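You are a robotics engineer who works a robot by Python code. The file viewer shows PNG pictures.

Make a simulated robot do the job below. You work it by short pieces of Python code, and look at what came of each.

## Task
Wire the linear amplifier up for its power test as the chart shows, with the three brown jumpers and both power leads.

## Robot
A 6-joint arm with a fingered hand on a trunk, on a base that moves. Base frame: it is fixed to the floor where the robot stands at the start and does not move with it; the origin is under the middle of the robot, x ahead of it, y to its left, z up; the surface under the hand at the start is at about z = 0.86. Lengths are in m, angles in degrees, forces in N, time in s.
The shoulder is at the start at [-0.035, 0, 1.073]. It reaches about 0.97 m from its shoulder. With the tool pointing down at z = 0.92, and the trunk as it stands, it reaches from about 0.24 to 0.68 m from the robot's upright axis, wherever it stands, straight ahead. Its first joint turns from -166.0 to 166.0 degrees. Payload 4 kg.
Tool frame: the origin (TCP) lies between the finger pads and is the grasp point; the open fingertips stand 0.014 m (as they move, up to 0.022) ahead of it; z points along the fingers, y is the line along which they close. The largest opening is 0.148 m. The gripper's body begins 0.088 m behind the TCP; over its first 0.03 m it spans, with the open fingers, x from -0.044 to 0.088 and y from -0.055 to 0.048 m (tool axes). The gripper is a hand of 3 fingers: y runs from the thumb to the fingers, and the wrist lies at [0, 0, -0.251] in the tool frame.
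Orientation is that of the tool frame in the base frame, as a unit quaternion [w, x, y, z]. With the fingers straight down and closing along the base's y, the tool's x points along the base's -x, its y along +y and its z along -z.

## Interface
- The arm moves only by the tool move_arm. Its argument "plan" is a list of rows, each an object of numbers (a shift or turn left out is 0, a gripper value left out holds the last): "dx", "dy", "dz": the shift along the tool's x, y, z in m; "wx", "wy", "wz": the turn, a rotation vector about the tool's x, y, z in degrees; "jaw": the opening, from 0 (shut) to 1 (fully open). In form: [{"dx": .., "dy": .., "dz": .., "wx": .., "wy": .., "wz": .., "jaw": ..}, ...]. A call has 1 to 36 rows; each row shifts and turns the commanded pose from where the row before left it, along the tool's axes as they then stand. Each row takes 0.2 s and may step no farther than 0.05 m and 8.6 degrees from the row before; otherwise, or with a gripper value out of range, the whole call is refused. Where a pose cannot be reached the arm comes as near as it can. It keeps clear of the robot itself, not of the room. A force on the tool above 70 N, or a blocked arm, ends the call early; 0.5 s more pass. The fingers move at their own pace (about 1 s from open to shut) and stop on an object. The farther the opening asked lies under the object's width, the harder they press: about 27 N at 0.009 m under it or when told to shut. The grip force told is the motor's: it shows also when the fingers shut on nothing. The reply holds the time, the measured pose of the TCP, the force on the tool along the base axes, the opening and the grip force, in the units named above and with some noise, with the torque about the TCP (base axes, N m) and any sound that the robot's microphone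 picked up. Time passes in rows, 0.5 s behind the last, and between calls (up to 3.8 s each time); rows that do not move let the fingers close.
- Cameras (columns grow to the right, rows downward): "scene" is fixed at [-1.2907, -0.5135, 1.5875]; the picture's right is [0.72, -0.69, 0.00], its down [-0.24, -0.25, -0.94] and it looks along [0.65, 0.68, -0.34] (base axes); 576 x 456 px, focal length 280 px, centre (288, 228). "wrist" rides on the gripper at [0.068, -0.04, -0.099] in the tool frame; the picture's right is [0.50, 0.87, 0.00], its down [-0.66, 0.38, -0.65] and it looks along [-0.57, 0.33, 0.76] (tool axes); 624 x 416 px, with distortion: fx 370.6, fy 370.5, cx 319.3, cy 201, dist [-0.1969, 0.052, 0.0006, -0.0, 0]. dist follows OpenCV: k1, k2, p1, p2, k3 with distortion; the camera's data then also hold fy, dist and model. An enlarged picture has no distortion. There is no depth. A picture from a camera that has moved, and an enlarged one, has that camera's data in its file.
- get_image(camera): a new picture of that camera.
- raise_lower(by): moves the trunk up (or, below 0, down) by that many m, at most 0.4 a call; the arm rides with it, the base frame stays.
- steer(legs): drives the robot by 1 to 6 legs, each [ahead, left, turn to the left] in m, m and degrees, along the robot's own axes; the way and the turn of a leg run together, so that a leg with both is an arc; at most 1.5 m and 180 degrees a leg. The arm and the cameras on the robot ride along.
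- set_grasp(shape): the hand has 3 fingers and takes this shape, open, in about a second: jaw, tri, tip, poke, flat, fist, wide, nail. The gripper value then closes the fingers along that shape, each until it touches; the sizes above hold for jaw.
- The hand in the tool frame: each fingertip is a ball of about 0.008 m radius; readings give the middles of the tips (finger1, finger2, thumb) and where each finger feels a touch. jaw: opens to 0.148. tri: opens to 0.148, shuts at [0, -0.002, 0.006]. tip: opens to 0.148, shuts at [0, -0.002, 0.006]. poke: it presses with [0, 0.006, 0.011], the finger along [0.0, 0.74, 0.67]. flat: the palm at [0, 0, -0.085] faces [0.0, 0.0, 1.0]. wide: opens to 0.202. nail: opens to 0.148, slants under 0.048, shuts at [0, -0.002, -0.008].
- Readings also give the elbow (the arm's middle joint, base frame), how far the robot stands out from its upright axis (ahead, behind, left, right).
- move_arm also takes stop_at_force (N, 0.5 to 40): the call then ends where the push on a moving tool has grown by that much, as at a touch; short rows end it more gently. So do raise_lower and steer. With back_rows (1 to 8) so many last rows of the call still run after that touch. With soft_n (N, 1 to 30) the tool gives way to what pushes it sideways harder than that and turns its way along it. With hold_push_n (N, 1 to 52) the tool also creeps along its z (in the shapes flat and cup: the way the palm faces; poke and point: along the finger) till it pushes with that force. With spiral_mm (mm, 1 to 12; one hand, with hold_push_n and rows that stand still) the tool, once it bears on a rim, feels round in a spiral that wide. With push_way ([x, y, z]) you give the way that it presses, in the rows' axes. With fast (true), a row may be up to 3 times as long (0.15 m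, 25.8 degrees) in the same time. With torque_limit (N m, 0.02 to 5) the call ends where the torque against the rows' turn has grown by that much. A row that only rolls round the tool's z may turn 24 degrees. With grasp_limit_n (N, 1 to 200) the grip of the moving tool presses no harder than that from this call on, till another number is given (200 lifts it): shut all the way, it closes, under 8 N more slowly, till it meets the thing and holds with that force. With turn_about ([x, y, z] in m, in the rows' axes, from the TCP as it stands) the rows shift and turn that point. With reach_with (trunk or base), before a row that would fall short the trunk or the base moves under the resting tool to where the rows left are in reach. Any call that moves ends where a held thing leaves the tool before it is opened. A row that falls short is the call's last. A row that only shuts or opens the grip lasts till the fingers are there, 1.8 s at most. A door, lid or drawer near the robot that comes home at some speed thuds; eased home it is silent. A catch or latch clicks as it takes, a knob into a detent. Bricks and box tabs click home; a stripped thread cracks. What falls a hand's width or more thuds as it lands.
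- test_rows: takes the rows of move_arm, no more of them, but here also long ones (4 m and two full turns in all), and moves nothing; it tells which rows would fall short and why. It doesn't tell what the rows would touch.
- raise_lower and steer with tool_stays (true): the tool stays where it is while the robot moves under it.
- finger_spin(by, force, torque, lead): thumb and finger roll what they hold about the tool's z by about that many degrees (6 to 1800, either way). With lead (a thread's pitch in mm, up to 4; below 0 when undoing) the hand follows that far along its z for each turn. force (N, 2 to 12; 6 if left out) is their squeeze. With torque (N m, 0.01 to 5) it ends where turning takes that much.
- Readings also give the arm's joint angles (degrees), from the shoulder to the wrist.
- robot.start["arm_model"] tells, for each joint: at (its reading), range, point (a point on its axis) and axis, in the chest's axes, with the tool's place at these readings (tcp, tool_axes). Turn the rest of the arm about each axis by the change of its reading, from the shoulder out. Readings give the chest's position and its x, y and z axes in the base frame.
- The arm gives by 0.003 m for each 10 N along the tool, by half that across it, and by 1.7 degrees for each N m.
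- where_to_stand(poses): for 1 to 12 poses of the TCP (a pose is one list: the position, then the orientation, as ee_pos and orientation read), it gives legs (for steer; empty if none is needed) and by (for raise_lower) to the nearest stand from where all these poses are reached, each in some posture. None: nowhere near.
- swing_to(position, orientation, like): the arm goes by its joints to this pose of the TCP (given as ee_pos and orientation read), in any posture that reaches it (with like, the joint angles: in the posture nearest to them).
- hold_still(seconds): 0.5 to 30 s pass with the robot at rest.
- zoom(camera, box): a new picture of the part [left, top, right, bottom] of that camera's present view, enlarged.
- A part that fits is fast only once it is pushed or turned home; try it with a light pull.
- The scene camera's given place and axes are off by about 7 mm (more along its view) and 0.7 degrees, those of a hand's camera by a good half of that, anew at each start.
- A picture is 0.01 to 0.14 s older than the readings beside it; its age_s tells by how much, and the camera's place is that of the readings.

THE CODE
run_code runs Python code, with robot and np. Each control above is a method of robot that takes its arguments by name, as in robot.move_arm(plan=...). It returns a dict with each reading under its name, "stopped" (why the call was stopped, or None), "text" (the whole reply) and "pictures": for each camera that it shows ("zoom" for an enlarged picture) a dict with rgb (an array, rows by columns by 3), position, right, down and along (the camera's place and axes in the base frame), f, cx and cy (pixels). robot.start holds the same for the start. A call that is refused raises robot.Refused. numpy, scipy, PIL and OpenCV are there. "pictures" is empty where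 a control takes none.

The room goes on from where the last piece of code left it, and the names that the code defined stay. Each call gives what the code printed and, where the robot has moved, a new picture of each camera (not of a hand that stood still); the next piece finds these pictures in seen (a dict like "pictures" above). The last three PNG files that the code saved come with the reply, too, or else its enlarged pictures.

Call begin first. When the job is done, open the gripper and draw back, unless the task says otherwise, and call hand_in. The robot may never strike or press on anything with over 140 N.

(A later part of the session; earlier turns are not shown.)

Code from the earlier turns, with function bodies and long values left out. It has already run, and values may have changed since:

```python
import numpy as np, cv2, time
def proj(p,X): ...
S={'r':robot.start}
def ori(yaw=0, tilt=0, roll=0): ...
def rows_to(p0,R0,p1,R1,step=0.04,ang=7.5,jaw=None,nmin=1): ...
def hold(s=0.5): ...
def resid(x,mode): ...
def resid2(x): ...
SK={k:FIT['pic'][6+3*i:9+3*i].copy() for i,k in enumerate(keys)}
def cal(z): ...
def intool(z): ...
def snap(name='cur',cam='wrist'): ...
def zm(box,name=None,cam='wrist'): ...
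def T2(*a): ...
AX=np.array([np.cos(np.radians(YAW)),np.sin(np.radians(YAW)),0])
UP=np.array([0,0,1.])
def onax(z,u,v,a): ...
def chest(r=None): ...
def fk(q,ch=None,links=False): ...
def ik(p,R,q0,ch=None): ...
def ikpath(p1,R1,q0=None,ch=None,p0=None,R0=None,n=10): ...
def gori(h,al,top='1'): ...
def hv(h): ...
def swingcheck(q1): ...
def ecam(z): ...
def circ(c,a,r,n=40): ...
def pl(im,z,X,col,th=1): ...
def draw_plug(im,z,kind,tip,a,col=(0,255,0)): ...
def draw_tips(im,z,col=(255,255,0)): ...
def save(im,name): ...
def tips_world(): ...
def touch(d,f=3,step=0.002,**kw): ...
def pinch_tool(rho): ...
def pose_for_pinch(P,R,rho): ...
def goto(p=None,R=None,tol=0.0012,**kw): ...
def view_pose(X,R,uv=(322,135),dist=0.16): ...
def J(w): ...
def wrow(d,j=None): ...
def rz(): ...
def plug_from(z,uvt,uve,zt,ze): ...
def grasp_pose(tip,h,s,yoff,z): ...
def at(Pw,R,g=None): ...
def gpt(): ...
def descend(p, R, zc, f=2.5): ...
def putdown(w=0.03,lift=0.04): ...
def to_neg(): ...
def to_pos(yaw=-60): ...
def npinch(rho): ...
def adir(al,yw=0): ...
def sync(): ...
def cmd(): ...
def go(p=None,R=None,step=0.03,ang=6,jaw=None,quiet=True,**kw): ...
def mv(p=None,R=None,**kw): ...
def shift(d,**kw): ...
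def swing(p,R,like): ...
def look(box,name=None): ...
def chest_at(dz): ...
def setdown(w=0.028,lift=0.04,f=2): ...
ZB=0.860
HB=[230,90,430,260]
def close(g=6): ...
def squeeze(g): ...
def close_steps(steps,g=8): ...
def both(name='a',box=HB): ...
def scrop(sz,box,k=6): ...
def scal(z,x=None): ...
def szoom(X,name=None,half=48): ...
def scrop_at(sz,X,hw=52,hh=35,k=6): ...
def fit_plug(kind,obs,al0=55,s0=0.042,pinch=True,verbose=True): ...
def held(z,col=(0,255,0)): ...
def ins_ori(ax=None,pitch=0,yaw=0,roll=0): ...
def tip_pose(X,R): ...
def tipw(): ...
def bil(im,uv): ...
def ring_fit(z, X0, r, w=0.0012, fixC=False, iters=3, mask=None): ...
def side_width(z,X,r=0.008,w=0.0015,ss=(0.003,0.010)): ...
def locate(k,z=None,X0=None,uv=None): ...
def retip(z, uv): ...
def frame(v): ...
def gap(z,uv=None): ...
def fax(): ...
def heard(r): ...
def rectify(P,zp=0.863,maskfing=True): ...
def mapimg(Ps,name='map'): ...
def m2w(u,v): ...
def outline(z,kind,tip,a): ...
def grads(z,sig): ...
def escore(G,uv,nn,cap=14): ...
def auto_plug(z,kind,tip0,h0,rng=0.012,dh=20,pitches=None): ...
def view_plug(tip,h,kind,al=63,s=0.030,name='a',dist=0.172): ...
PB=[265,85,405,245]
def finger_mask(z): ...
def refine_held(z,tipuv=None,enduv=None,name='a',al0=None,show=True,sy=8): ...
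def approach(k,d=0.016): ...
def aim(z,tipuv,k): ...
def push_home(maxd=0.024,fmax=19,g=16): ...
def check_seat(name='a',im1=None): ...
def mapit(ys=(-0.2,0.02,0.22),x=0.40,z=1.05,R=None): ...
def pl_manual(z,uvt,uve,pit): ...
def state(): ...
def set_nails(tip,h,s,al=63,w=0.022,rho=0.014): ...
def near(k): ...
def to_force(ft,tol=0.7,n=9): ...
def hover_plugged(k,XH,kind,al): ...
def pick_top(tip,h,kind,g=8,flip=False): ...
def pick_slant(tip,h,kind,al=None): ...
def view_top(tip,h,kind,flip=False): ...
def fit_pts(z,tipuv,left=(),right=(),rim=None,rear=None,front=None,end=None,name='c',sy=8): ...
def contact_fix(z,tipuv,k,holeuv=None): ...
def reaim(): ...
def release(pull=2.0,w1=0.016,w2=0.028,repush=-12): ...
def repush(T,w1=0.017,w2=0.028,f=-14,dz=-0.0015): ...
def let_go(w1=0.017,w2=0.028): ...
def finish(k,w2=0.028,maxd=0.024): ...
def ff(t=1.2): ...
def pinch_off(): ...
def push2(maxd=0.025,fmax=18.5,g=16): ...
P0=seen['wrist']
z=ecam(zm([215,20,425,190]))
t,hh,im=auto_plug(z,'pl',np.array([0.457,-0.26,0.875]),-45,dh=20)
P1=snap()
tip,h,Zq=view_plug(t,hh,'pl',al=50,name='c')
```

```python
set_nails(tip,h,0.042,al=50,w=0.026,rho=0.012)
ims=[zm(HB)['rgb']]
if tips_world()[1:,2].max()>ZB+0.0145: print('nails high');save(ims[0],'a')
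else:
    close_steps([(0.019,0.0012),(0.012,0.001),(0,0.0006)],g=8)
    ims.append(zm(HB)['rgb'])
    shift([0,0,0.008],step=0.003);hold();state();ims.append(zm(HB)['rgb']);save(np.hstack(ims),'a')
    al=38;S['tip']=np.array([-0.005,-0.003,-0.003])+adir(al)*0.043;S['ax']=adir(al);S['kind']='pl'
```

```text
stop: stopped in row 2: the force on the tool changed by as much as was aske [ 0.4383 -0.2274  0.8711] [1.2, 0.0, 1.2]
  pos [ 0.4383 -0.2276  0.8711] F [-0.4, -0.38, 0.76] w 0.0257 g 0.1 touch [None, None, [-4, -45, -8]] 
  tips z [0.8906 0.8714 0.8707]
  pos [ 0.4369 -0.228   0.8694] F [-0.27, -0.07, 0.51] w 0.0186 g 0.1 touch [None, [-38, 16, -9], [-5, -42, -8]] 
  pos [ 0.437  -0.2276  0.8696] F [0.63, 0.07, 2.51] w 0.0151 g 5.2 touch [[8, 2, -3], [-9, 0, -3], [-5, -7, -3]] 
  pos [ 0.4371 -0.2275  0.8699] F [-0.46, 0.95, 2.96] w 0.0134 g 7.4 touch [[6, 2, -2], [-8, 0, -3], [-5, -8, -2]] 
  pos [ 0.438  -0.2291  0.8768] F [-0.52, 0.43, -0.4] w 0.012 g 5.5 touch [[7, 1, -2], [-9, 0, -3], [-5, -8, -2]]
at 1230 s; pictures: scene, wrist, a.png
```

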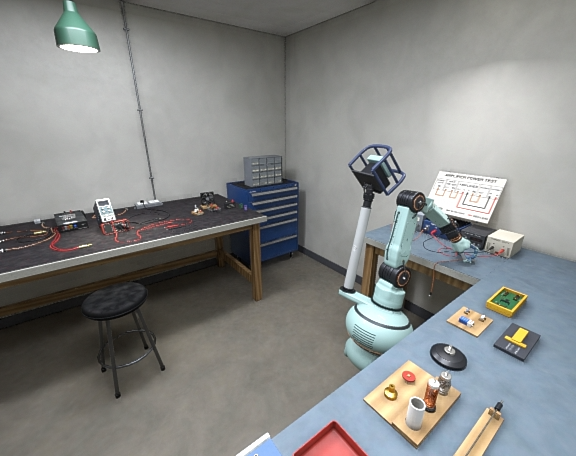

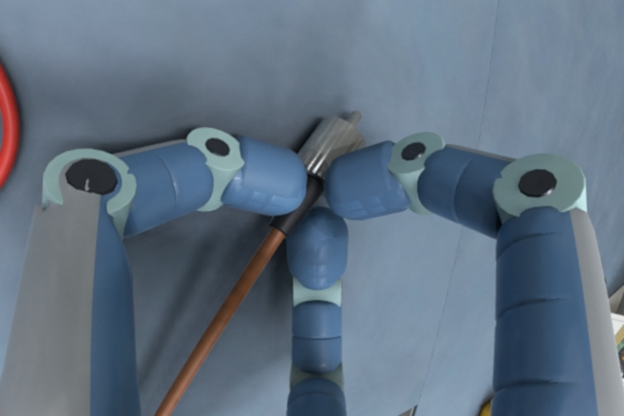

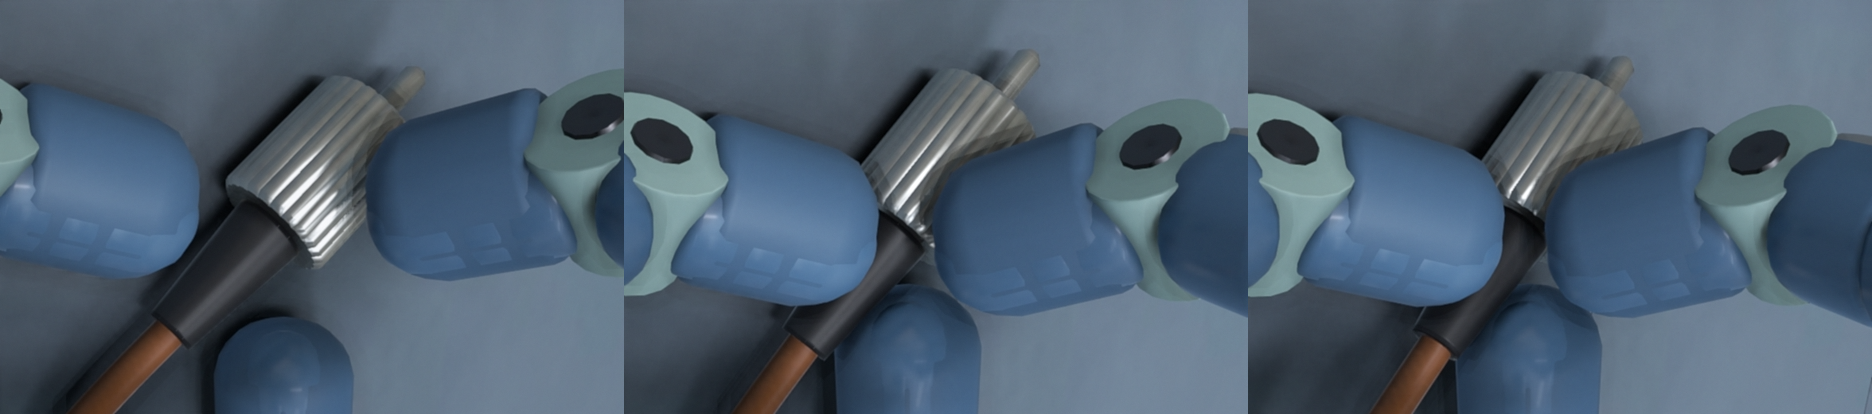

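```python
shift([0,0,0.008],step=0.003);squeeze(13);i0=zm(HB)['rgb']
shift(hv(-54)*0.02+UP*0.02,step=0.005);hold(1);state();i1=zm(HB)['rgb'];save(np.hstack([i0,i1]),'a')
zs=szoom(np.array([0.33,-0.15,0.80]),'b',half=45)
```

```text
pos [ 0.4365 -0.2291  0.8852] F [-0.42, 0.61, -0.5] w 0.0077 g 9.2 touch [[0, 0, -6], [-8, 0, -3], [-4, -7, -2]] 
  pos [ 0.4481 -0.2443  0.9048] F [-0.86, 0.58, -0.59] w 0.0075 g 8.9 touch [[-1, 0, -6], [-8, 0, -3], [-4, -7, -3]]
at 1236 s; pictures: scene, wrist, a.png, b.png
```

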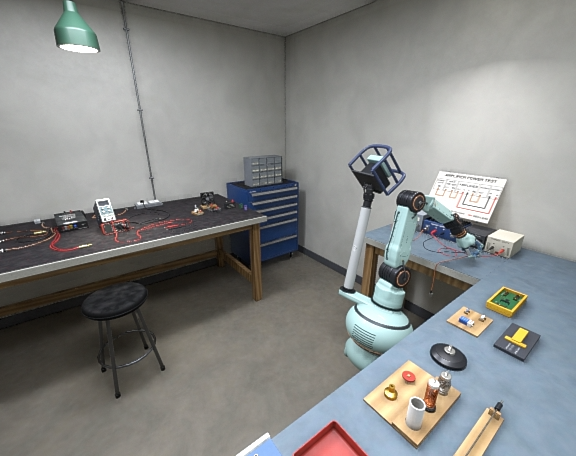

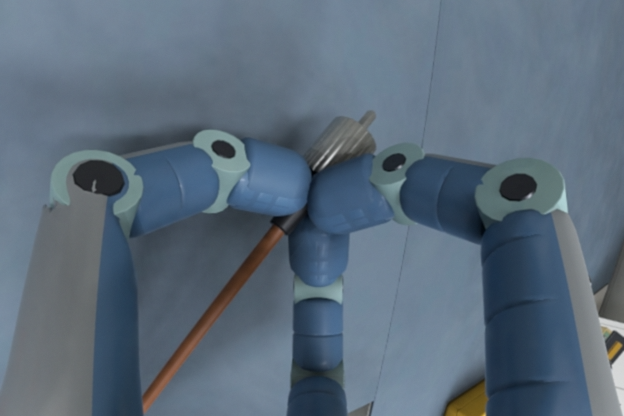

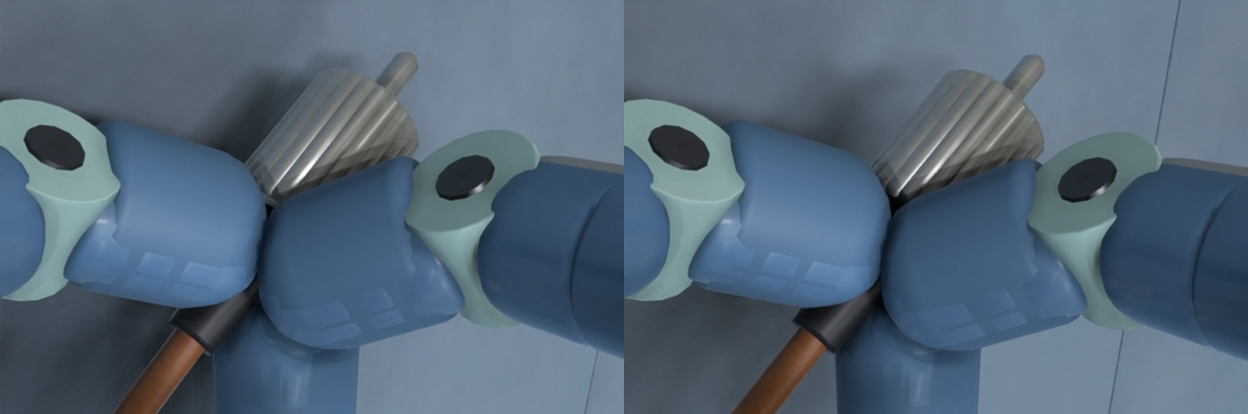

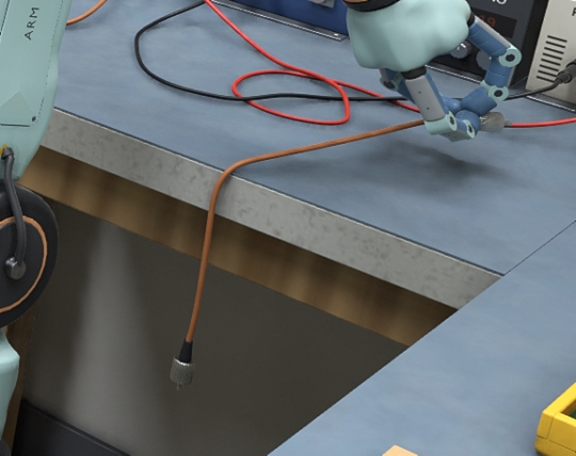

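```python
for p,a in (([0.45,-0.265,1.0],45),([0.45,-0.29,1.10],35)):
    r=mv(p,gori(-54,a),step=0.012,ang=2,stop_at_force=3);state()
    if r['stopped']: break
print(S['r']['joint angles'])
hold(0.5);save(zm(HB)['rgb'],'a')
zs=szoom(np.array([0.36,-0.2,0.95]),'b',half=55)
```

```text
pos [ 0.4491 -0.2655  1.0011] F [-0.2, 1.1, -0.6] w 0.007 g 12.8 touch [[-1, 1, -6], [-8, 0, -4], [-2, -7, -2]] 
  pos [ 0.45   -0.2905  1.1006] F [-0.3, 0.3, -0.2] w 0.0063 g 13.4 touch [[0, 0, -4], [-8, 0, -3], [-4, -7, -3]] 
[26.9, -15.7, 0.0, 99.8, -31.2, 38.0, 107.8]
at 1246 s; pictures: scene, wrist, a.png, b.png
```

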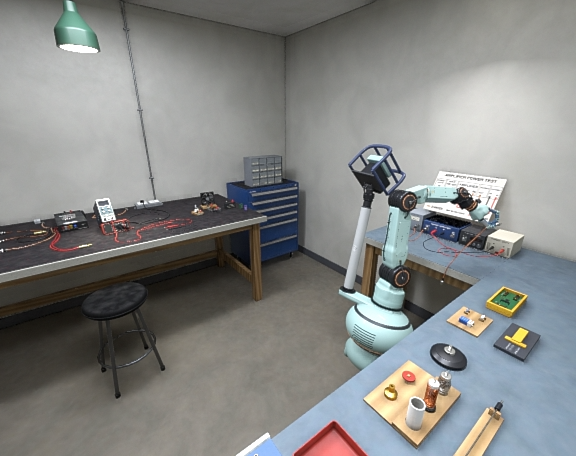

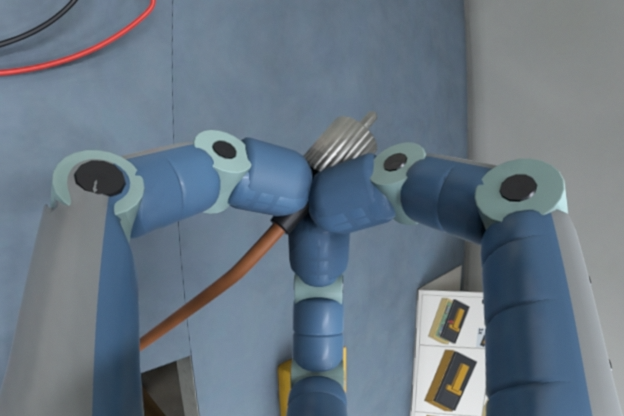

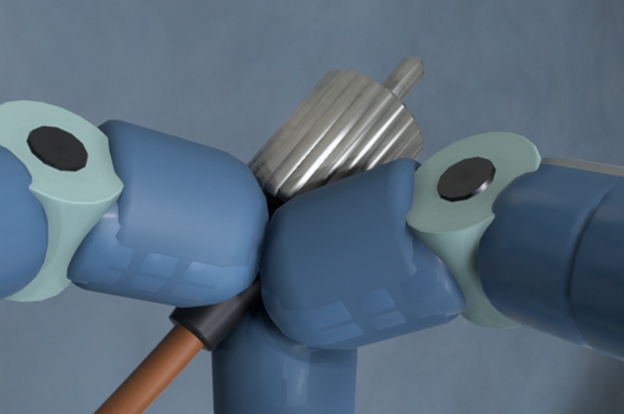

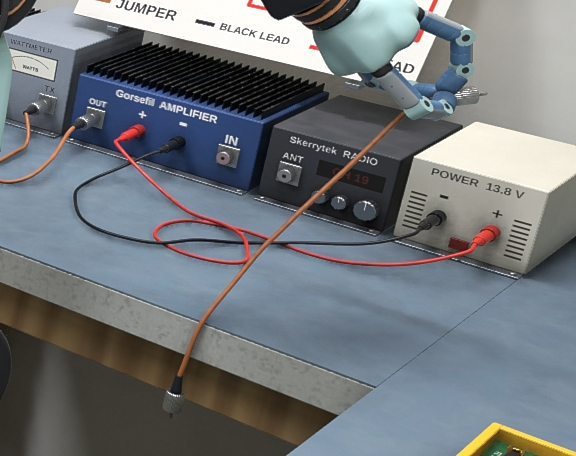

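```python
ims=[]
for p,a in (([0.435,-0.28,1.19],28),([0.44,-0.29,1.25],24)):
    r=mv(p,gori(-54,a),step=0.01,ang=2,stop_at_force=3);state();print(heard(r))
    ims.append(szoom(np.array([0.33,-0.2,0.9]),None,half=30)['rgb'])
    if r['stopped']: break
print(S['r']['joint angles'])
hold(0.5);save(np.hstack(ims),'b')
```

```text
pos [ 0.4343 -0.2821  1.1885] F [0.6, 0.1, -0.8] w 0.0063 g 12.9 touch [[0, 0, -5], [-8, 0, -3], [-4, -7, -3]] 
[]
  pos [ 0.441  -0.2928  1.2505] F [-0.7, -0.1, 0.4] w 0.0065 g 12.5 touch [[0, 0, -4], [-7, -1, -3], [-5, -7, -3]] 
[]
[28.7, -17.7, 0.0, 83.7, -30.0, 44.4, 100.1]
at 1254 s; pictures: scene, wrist, b.png
```

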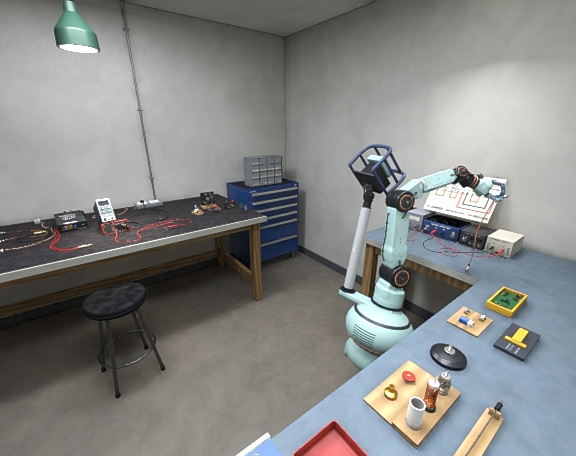

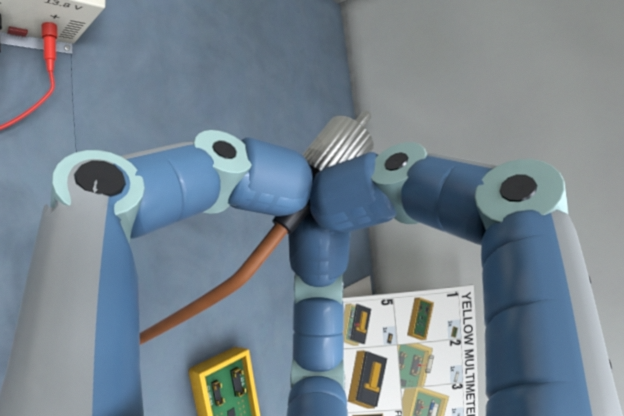

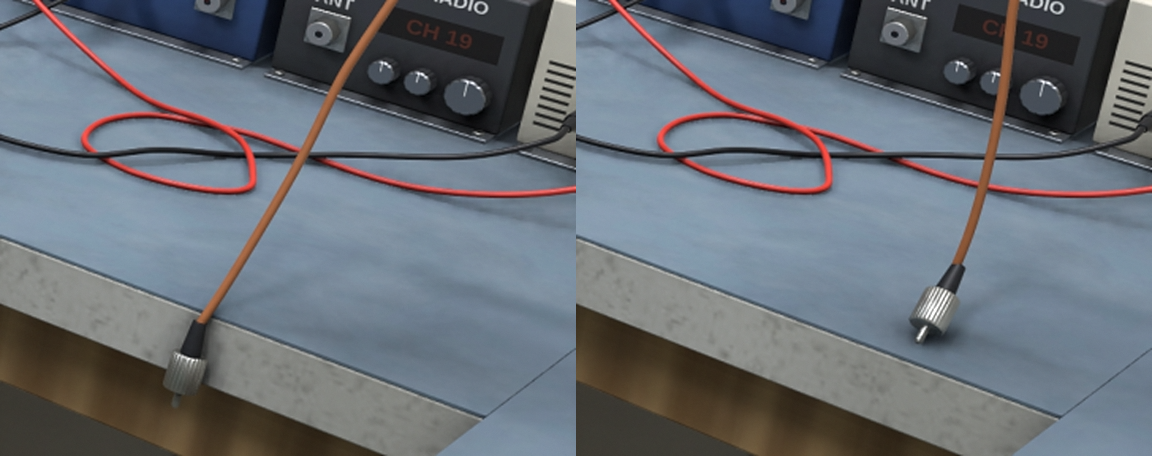

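```python
r=mv([0.45,-0.31,1.285],gori(-50,24),step=0.006,ang=2,stop_at_force=3);state()
r=mv([0.505,-0.36,1.29],gori(-20,26),step=0.006,ang=2,stop_at_force=3);hold(2);state();print(S['r']['joint angles'])
zs=szoom(np.array([0.45,-0.3,0.95]),'b',half=45)
for X in ([0.47,-0.34,0.86],[0.40,-0.34,0.86],[0.47,-0.28,0.86]): print(X,proj(zs,np.array(X))[0].round(0))
```

```text
off by [-0.002   0.004  -0.0078] 1.26
  pos [ 0.448  -0.306   1.2772] F [-0.4, -0.6, -0.3] w 0.0068 g 9.3 touch [[0, 2, -4], [-8, 0, -2], [-4, -7, -3]] 
  off by [-0.0567  0.0539 -0.0129] 31.31
  pos [ 0.4483 -0.3061  1.2771] F [-0.1, -0.12, -0.54] w 0.007 g 8.7 touch [[1, 2, -4], [-7, -1, -2], [-3, -7, -4]] 
[34.1, -14.8, 0.0, 76.5, -18.3, 45.1, 88.0]
[0.47, -0.34, 0.86] [324. 336.]
[0.4, -0.34, 0.86] [305. 364.]
[0.47, -0.28, 0.86] [242. 312.]
at 1259 s; pictures: scene, wrist, b.png
```

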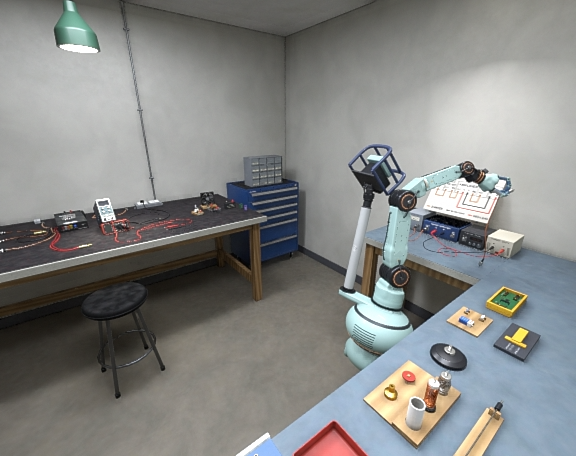

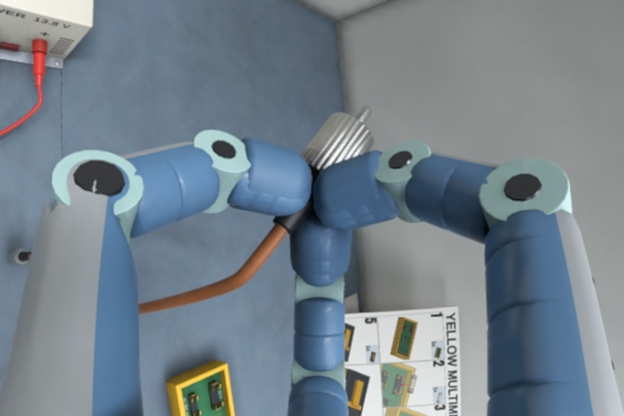

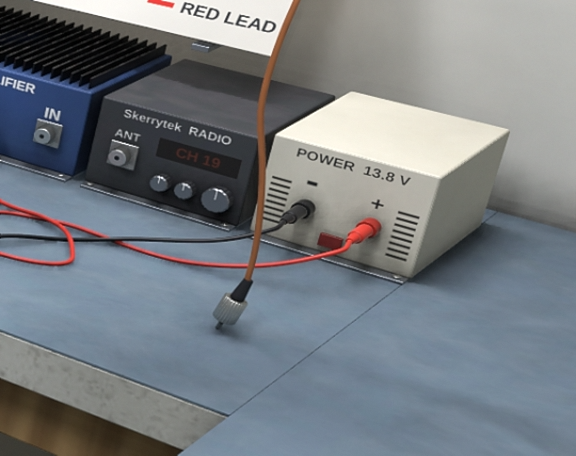

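```python
print(r['text'][:500]);sync()
p0,R0=cmd()
for p,R in (([0.505,-0.36,1.29],gori(-20,26)),([0.505,-0.36,1.27],gori(-20,26)),([0.505,-0.36,1.26],gori(-30,26))):
    rows=rows_to(p0,R0,np.array(p),R,0.03,6,None)
    print(robot.test_rows(plan=rows)['text'][:400]);print()
```

```text
t: 1256.7
ee_pos: [0.4483, -0.3061, 1.2771]
orientation: [0.354, 0.825, -0.155, 0.413]
contact_force: [0.0, -0.3, -1.1]
wrist_torque: [0.01, -0.02, 0.0]
width: 0.0069
grip_force: 9.7
shape: nail
fingertips: [[0.0047, 0.0051, -0.0107], [-0.0097, 0.0062, -0.0091], [-0.0005, -0.0122, -0.0076]]
touch: [[0.0012, 0.0013, -0.0039], [-0.0084, 0.0002, -0.0035], [-0.0044, -0.0072, -0.0044]]
joint angles: [34.1, -14.8, 0.0, 76.5, -18.3, 45.1, 88.0]
elbow: [0.0271, 0.0317, 1.2432]
out of reach, approached a
would fall short: row 1, 2, 3, 4, 5, 6 (row 1: the arm would meet the robot's body; short by 0.014 m and 5.0 degrees; another posture of the arm reaches the last pose; with reach_with the robot looks for a place from which the rows are in reach)
fingertips at the last pose, as now bent (base frame): [[0.497, -0.358, 1.301], [0.491, -0.366, 1.289], [0.499, -0.347, 1.288]]

would fall short: row 1, 2, 3, 4, 5, 6 (row 1: the arm would meet the robot's body; short by 0.013 m and 5.0 degrees; another posture of the arm reaches the last pose; with reach_with the robot looks for a place from which the rows are in reach)
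fingertips at the last pose, as now bent (base frame): [[0.497, -0.358, 1.281], [0.491, -0.366, 1.269], [0.499, -0.347, 1.268]]

would fall short: row 1, 2, 3, 4 (row 1: the arm would meet the robot's body; short by 0.02 m and 5.0 degrees; another posture of the arm reaches the last pose; with reach_with the robot looks for a place from which the rows are in reach)
fingertips at the last pose, as now bent (base frame): [[0.497, -0.357, 1.271], [0.49, -0.364, 1.259], [0.501, -0.346, 1.258]]
at 1261 s; pictures: scene, wrist
```

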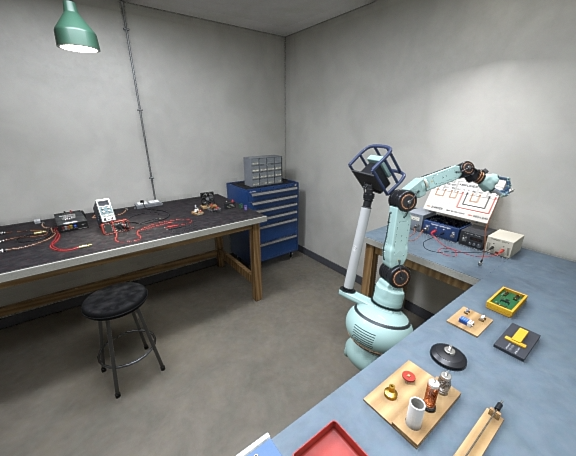

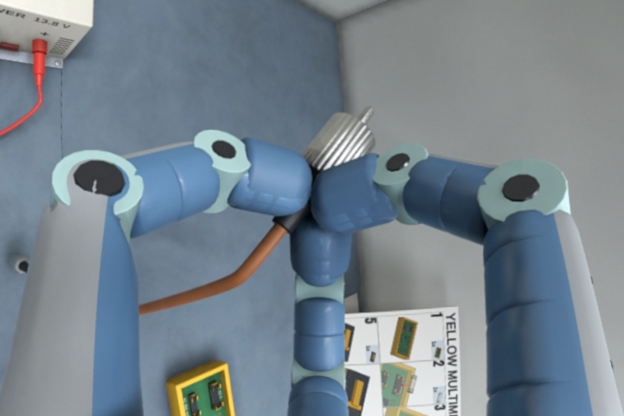

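```python
sync();p0,R0=cmd()
for p,R in (([0.50,-0.32,1.275],R0),([0.50,-0.35,1.275],R0),([0.50,-0.37,1.275],gori(-55,24)),([0.50,-0.35,1.26],gori(-50,24))):
    rows=rows_to(p0,R0,np.array(p),R,0.006,2,None)
    print(p,robot.test_rows(plan=rows)['text'].split('\n')[0][:200])
```

```text
[0.5, -0.32, 1.275] every row is in reach
[0.5, -0.35, 1.275] every row is in reach
[0.5, -0.37, 1.275] every row is in reach
[0.5, -0.35, 1.26] every row is in reach
at 1261 s; pictures: scene, wrist
```

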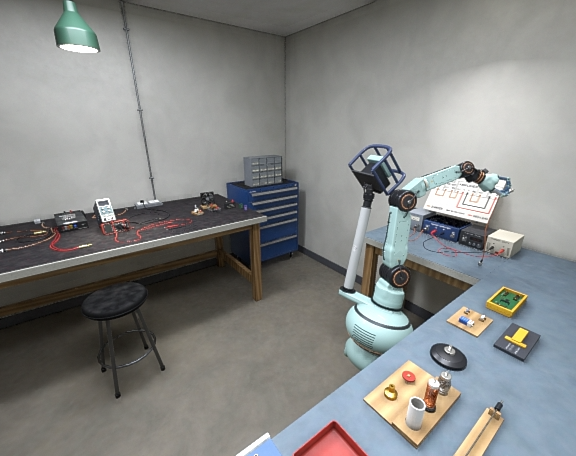

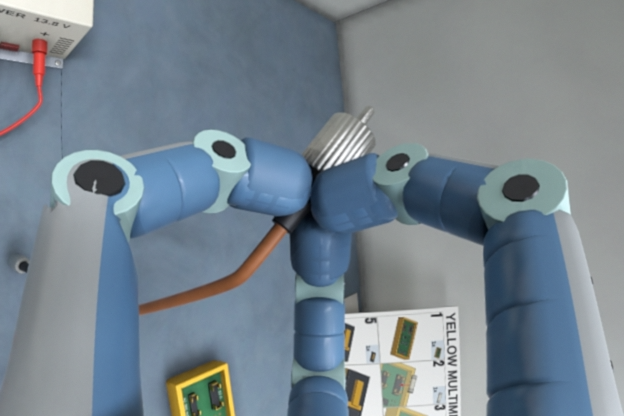

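```python
def tmv(p,R,step=0.008,ang=2,**kw):
    p0,R0=cmd();rows=rows_to(p0,R0,np.array(p,float),R,0.02,4,None)
    t=robot.test_rows(plan=rows[:36])['text'].split('\n')[0]
    if 'every row' not in t: print(t[:200]);raise RuntimeError('short')
    return mv(p,R,step=step,ang=ang,**kw)
r=tmv([0.525,-0.39,1.295],gori(-50,24),step=0.005,stop_at_force=3);hold(2);state();print(S['r']['joint angles'])
zs=szoom(np.array([0.45,-0.3,0.95]),'b',half=45)
for X in ([0.47,-0.34,0.86],[0.40,-0.34,0.86],[0.47,-0.28,0.86]): print(X,proj(zs,np.array(X))[0].round(0))
```

```text
pos [ 0.5259 -0.3905  1.2949] F [0.09, 0.17, -0.6] w 0.0068 g 13.2 touch [None, [-7, 2, -3], [-3, -8, -6]] 
[40.0, 6.3, 0.0, 47.3, -7.8, 51.3, 77.6]
[0.47, -0.34, 0.86] [324. 336.]
[0.4, -0.34, 0.86] [305. 364.]
[0.47, -0.28, 0.86] [242. 312.]
at 1268 s; pictures: scene, wrist, b.png
```

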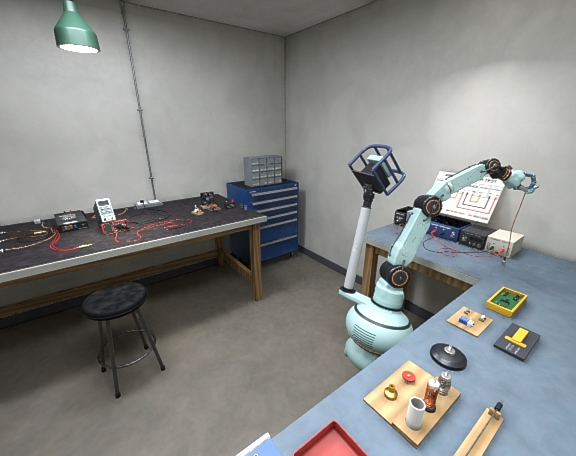

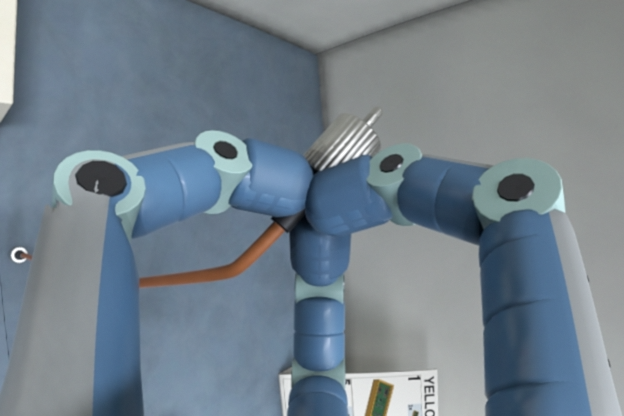

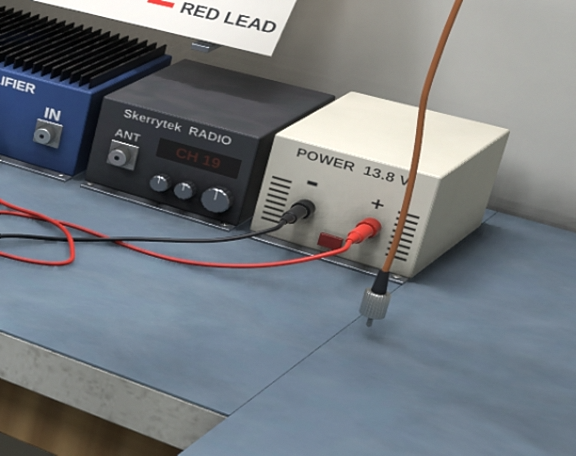

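```python
ims=[]
for p,hd,a in (([0.515,-0.375,1.272],-50,25),([0.49,-0.31,1.24],-50,28),([0.485,-0.22,1.15],-42,34)):
    r=tmv(p,gori(hd,a),step=0.008,stop_at_force=3);state();print(heard(r))
    ims.append(szoom(np.array([0.46,-0.3,0.9]),None,half=30)['rgb'])
    if r['stopped']: break
save(np.hstack(ims),'b');print(S['r']['joint angles'])
```

```text
pos [ 0.5134 -0.3744  1.2728] F [-0.5, 0.1, -0.6] w 0.0069 g 9.5 touch [None, [-6, 1, -3], [-3, -7, -5]] 
[]
  pos [ 0.4898 -0.3093  1.2408] F [0.4, -0.2, 0.0] w 0.0063 g 9.5 touch [None, [-7, 1, -3], [-3, -7, -5]] 
[]
  pos [ 0.4826 -0.2195  1.1511] F [0.6, -0.2, -0.7] w 0.0063 g 9.2 touch [None, [-6, 1, -3], [-4, -7, -5]] 
[]
[19.1, -17.9, 0.0, 93.9, -25.4, 41.2, 96.9]
at 1279 s; pictures: scene, wrist, b.png
```

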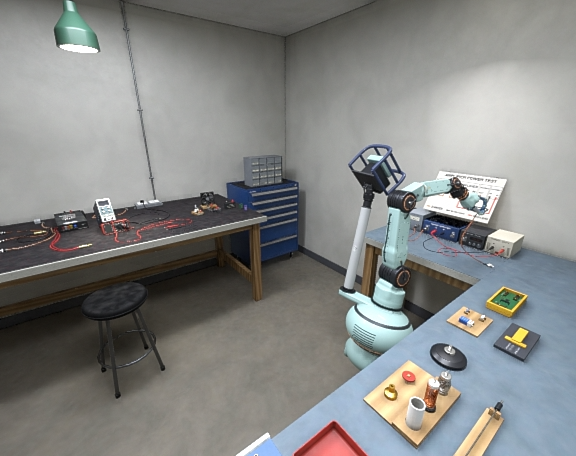

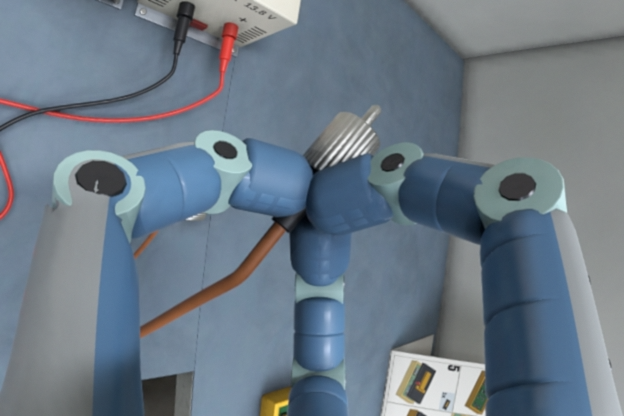

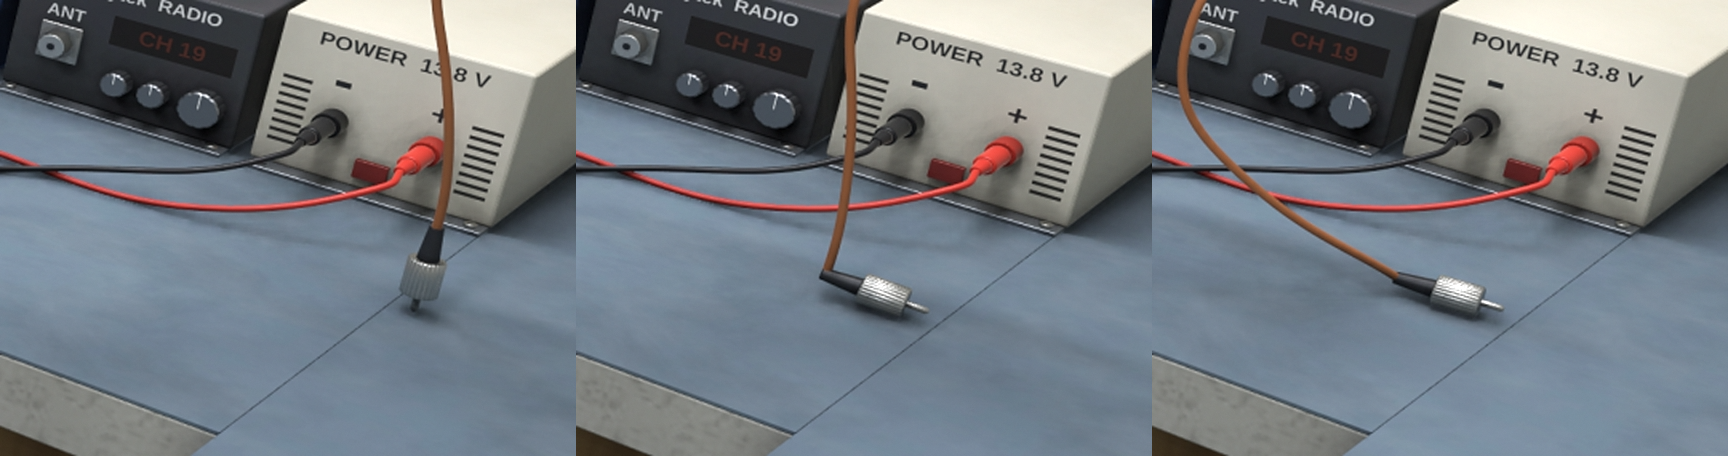

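```python
for p,hd,a in (([0.52,-0.14,1.04],-28,44),([0.56,-0.07,0.96],-14,48)):
    r=tmv(p,gori(hd,a),step=0.012,ang=3);state()
K='AI'
Ri=ins_ori();Pq=tip_pose(SK[K]-AX*0.04+UP*0.003,Ri)
qs,e=ikpath(Pq,Ri,n=6);print(qs.round(0),e)
zs=szoom(np.array([0.48,-0.2,0.88]),'b',half=45)
```

```text
pos [ 0.5198 -0.1403  1.0411] F [-0.9, -0.6, -0.6] w 0.0063 g 8.8 touch [None, [-7, 1, -3], [-3, -7, -5]] 
  pos [ 0.5599 -0.0685  0.9598] F [-0.2, -0.3, 0.5] w 0.0064 g 9.3 touch [None, [-7, 2, -4], [-3, -7, -4]] 
[[  4.  -7.   0. 107. -13.  23.  79.]
 [  4.  -6.   0. 109. -14.  19.  80.]
 [  4.  -6.   0. 110. -17.  15.  82.]
 [  3.  -5.   0. 112. -21.  11.  85.]
 [  3.  -4.   0. 113. -29.   8.  93.]
 [  3.  -3.   0. 114. -50.   4. 113.]] 0.0008239255526638544
at 1284 s; pictures: scene, wrist, b.png
```

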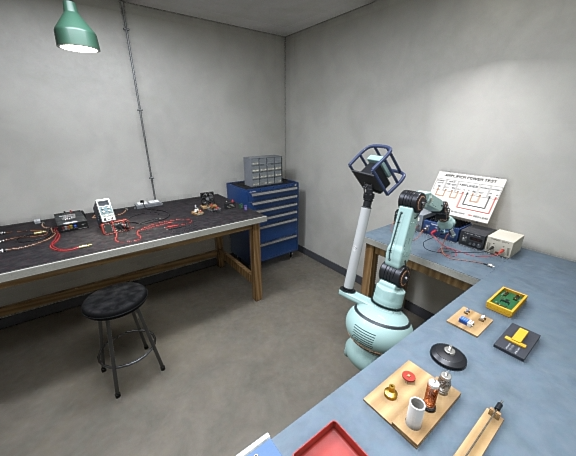

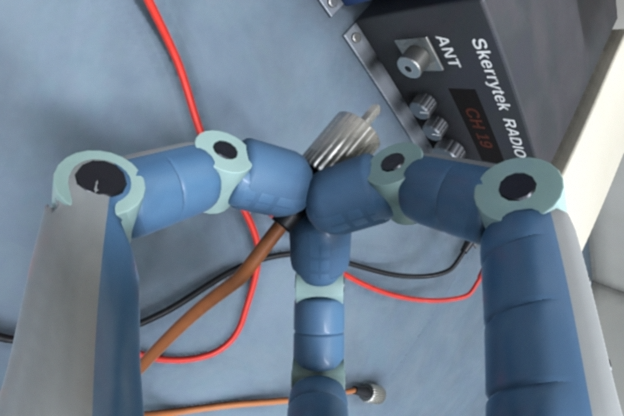

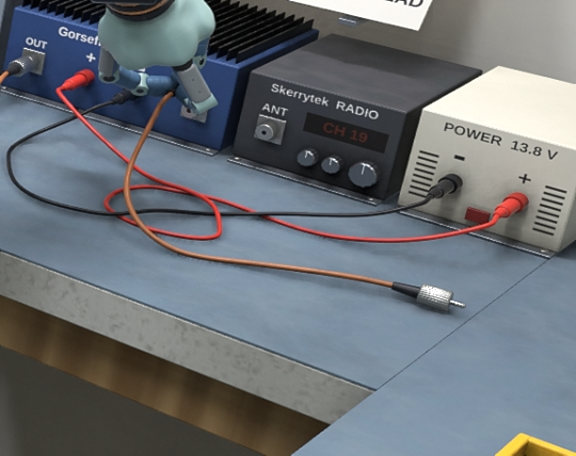

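```python
z=look(PB,'a');state()
im=refine_held(z,None,None,name='c')
for roll in (0,12,20,-12,-20):
    for KK in ('AI','RA'):
        Ri=ins_ori(roll=roll);o=[]
        for d in (0.04,-0.012):
            qs,e=ikpath(tip_pose(SK[KK]-AX*d,Ri),Ri,n=8);o.append(qs[-1].round(0))
        print(roll,KK,o,np.abs(qs[:,5]).min().round(1))
print(S['r']['text'].split('elbow')[1])
```

```text
pos [ 0.5597 -0.0688  0.9602] F [-0.05, -0.19, -0.28] w 0.0064 g 9.3 touch [None, [-7, 2, -3], [-3, -7, -5]] 
tip [0.015  0.0133 0.0367] al,yaw [37.   0.3] s 0.048 sd [0.0004 0.0004 0.001  1.0599 0.7305] n 40 priors [ 4.8 -2.   0. ]
0 AI [array([  2.,  -3.,   0., 115., -76.,   4., 139.]), array([  3.,   4.,   0., 105., -38.,   5., 101.])] 4.9
0 RA [array([ 14.,  -3.,   0., 116.,  85.,   7., -26.]), array([ 13.,   4.,   0., 106.,  61.,   7.,  -2.])] 7.4
12 AI [array([  7.,  -3.,   0., 116.,  94.,   8., -23.]), array([  7.,   4.,   0., 106.,  75.,   9.,  -4.])] 8.7
12 RA [array([ 19.,  -2.,   0., 115.,  89.,  19., -23.]), array([ 18.,   5.,   0., 105.,  80.,  18., -13.])] 15.1
20 AI [array([ 11.,  -3.,   0., 116.,  99.,  16., -23.]), array([ 10.,   4.,   0., 106.,  89.,  16., -12.])] 13.3
20 RA [array([ 22.,  -1.,   0., 115.,  92.,  27., -21.]), array([ 20.,   6.,   0., 105.,  86.,  25., -13.])] 17.9
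-12 AI [array([ -3.,  -2.,   0., 115., -87.,  16., 143.]), array([ -2.,   5.,   0., 105., -76.,  15., 130.])] 14.9
-12 RA [array([  9.,  -3.,   0., 116., -95.,   5., 146.]), array([  8.,   4.,   0., 106., -63.,   6., 114.])] 5.6
-20 AI [array([ -6.,  -1.,   0., 115., -90.,  23., 141.]), array([ -5.,   6.,   0., 105., -83.,  22., 132.])] 20.4
-20 RA [array([  5.,  -3.,   0., 117., -99.,  13., 145.]), array([  5.,   4.,   0., 107., -86.,  13., 131.])] 12.5
: [0.0647, 0.0009, 1.241]
trunk travel left (down, up): [-0.028, 0.288]
robot x, y, heading: [-0.0015, -0.0023, 0.4]
stands out: [0.585, 0.311, 0.355, 0.26]
chest position: [-0.0448, -0.001, 0.8795]
chest axes: [[0.9703, 0.0, -0.2418], [0.0, 1.0, 0.0], [0.2418, 0.0, 0.9703]]
at 1284 s; pictures: scene, wrist, a.png, c.png
```

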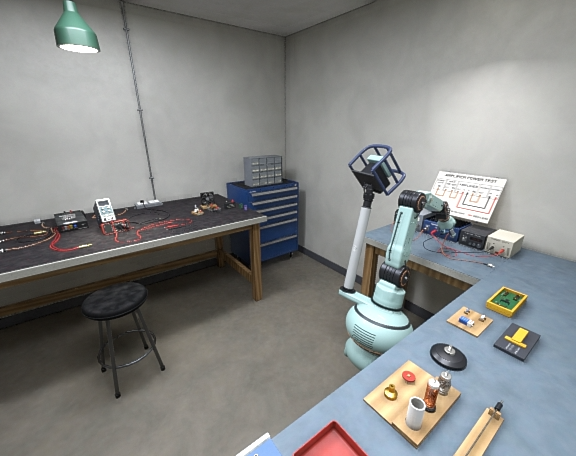

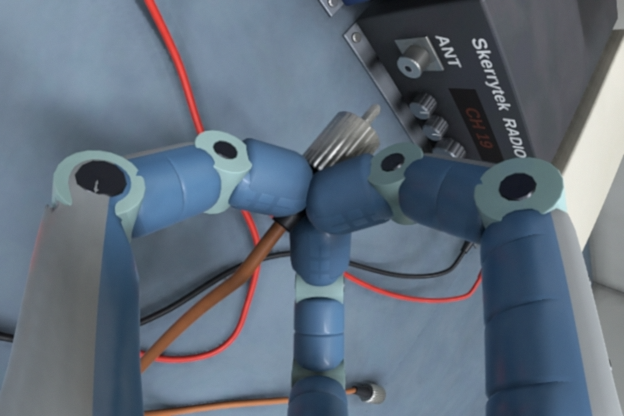

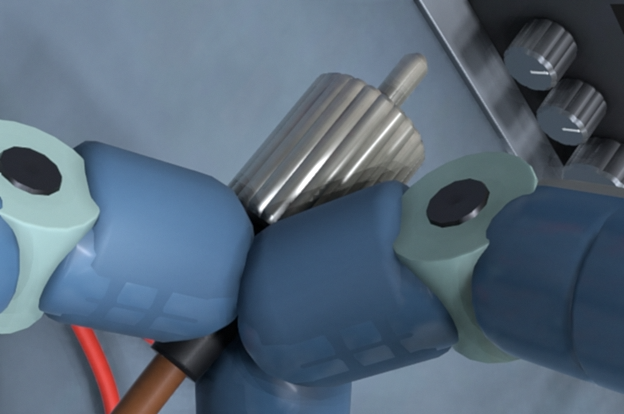

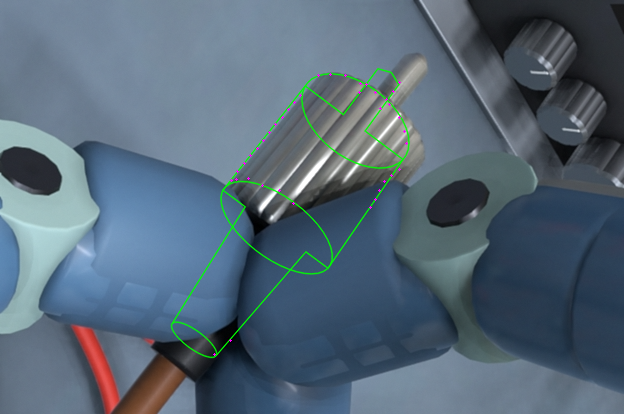

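```python
al=44;S['tip']=np.array([-0.005,-0.003,-0.003])+adir(al)*0.043;S['ax']=adir(al)
im=refine_held(z,(418,61),(175,360),name='c')
```

```text
tip [0.0226 0.011  0.0252] al,yaw [46.5 -3.5] s 0.0426 sd [0.0003 0.0002 0.0005 0.7667 0.5348] n 40 priors [ 0.8  0.1 -0.4 -0.4 -0.1 -0.5  0.7]
at 1284 s; pictures: c.png
```

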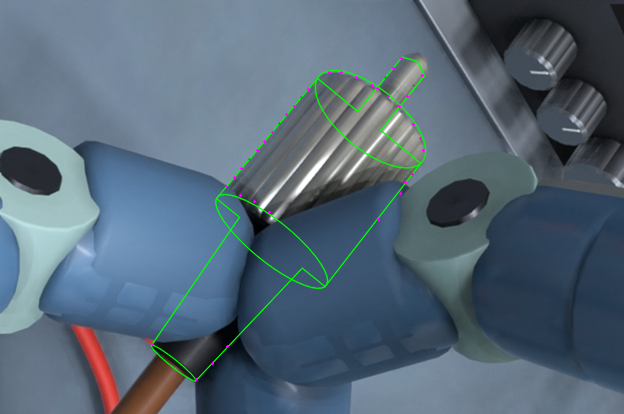

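```python
Ri=ins_ori();mv(tip_pose(SK[K]-AX*0.04+UP*0.003,Ri),Ri,step=0.01,ang=3,stop_at_force=4)
z=look(PB,'a');state();print(S['r']['joint angles']);print(proj(z,tipw()))
im=refine_held(z,None,None,name='c')
```

```text
pos [ 0.5953 -0.0421  0.9061] F [0.03, -0.29, -0.58] w 0.0064 g 9.1 touch [None, [-7, 1, -3], [-3, -7, -5]] 
[1.5, -0.5, 0.0, 106.5, -20.9, 18.2, 86.8]
[[416.9553  60.8314]]
tip [0.0231 0.0105 0.0235] al,yaw [46.3 -3.6] s 0.0416 sd [0.0004 0.0002 0.0006 0.9377 0.6756] n 36 priors [ 0.2  0.8 -0.4]
at 1288 s; pictures: scene, wrist, a.png, c.png
```

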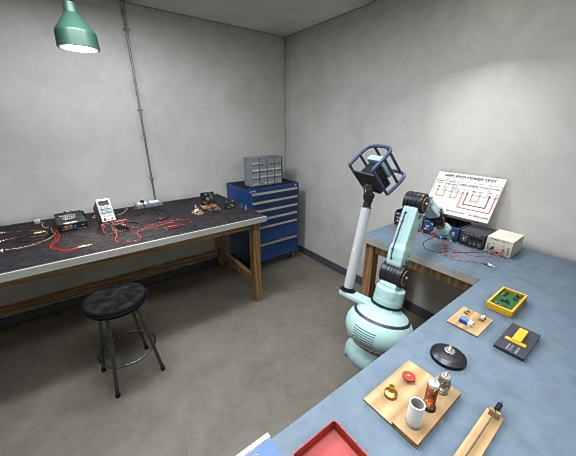

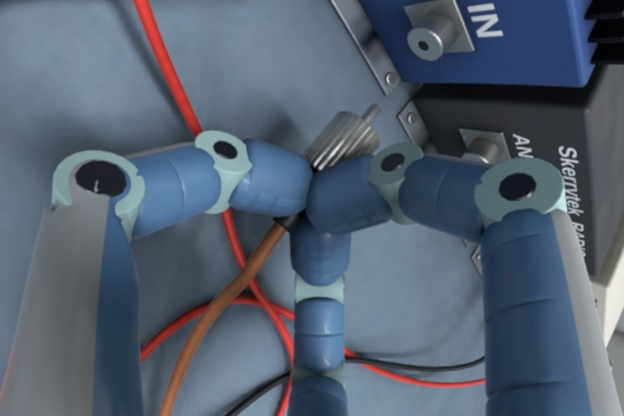

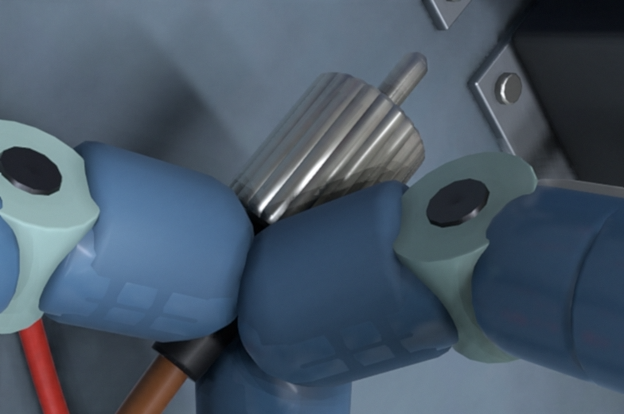

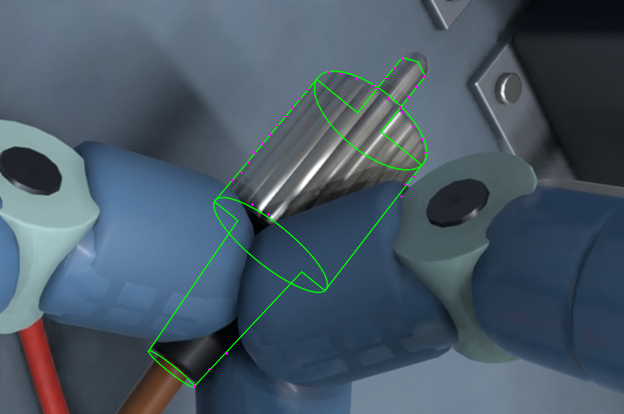

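```python
im=refine_held(z,(419,60),(175,361),name='c')
z=near(K)
```

```text
tip [0.0231 0.0108 0.0242] al,yaw [47.1 -3.8] s 0.0422 sd [0.0003 0.0002 0.0006 0.8318 0.5811] n 38 priors [ 0.9  0.3 -0.5 -0.1  0.  -0.8  1. ]
AI by z [ 0.6684 -0.0557  0.9005] by width [ 0.6676 -0.0549  0.9015] [0.0081 0.0081]
[2.3, 3.0, 0.0, 102.2, -17.6, 18.5, 83.4]
  pos [ 0.6291 -0.0492  0.9003] F [0.15, 0.12, -0.11] w 0.0063 g 8.6 touch [None, [-6, 1, -3], [-2, -7, -6]] 
model tip px [295. 250.]
at 1292 s; pictures: scene, wrist, c.png, b.png, a.png
```

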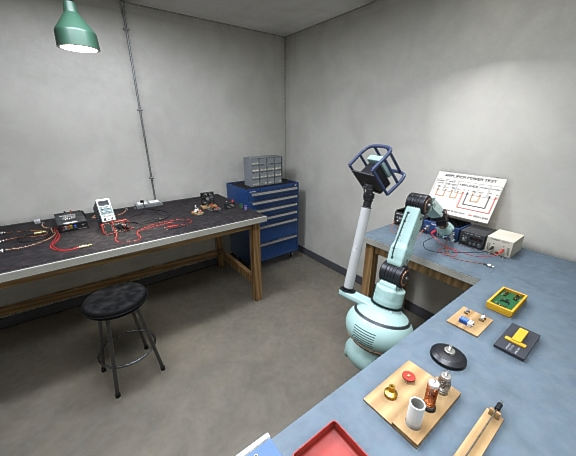

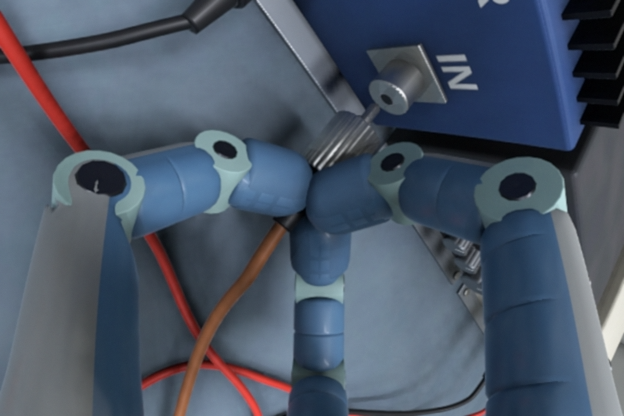

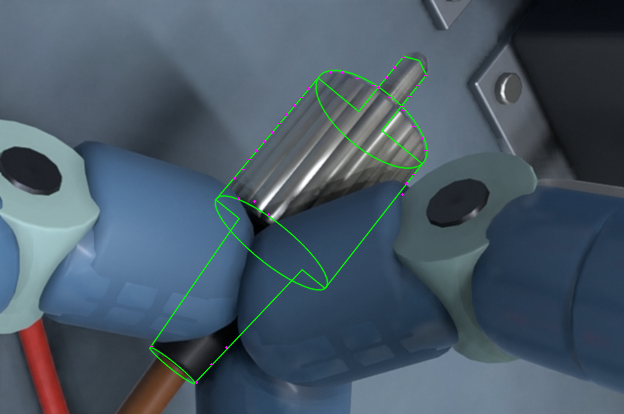

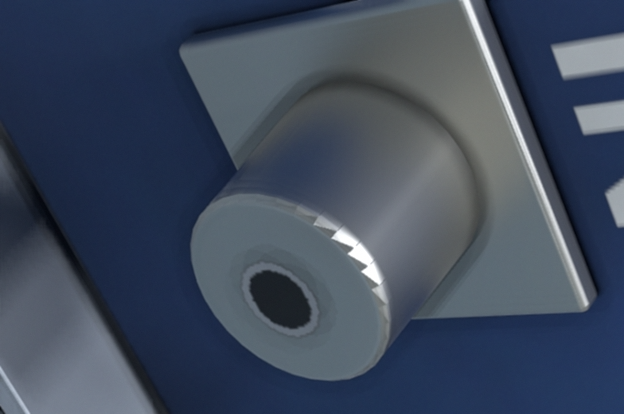

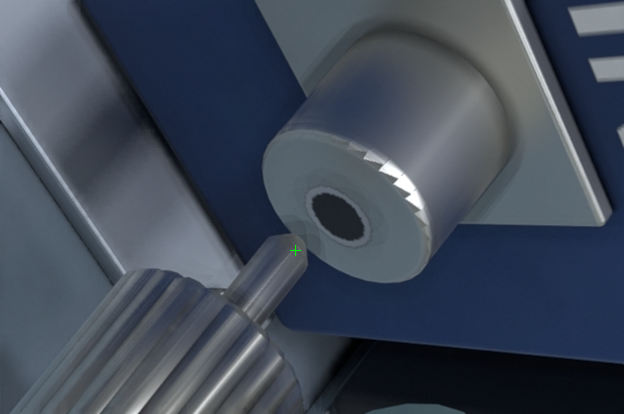

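```python
aim(z,(295,245),K);z=ecam(zm(S['TB'],'a'))
```

```text
tip moved [ 0.2 -0.4 -0.1] mm (along, side, up)
AI by z [ 0.6685 -0.0552  0.9005] by width [ 0.6679 -0.0544  0.9015] [0.0081 0.0081]
hole - tip [ 4.7 -0.8  1.1]
  stop: stopped in row 9: the force on the tool changed by as much as was aske [ 0.6357 -0.0508  0.9005] [0.2, 0.2, -0.1]
  pos [ 0.6355 -0.0508  0.9005] F [0.2, -0.16, 0.13] w 0.0063 g 8.7 touch [[-1, -2, -7], [-8, 0, -2], [-3, -7, -5]] 
tip - hole [2.1 0.  0. ]
at 1296 s; pictures: scene, wrist, a.png
```

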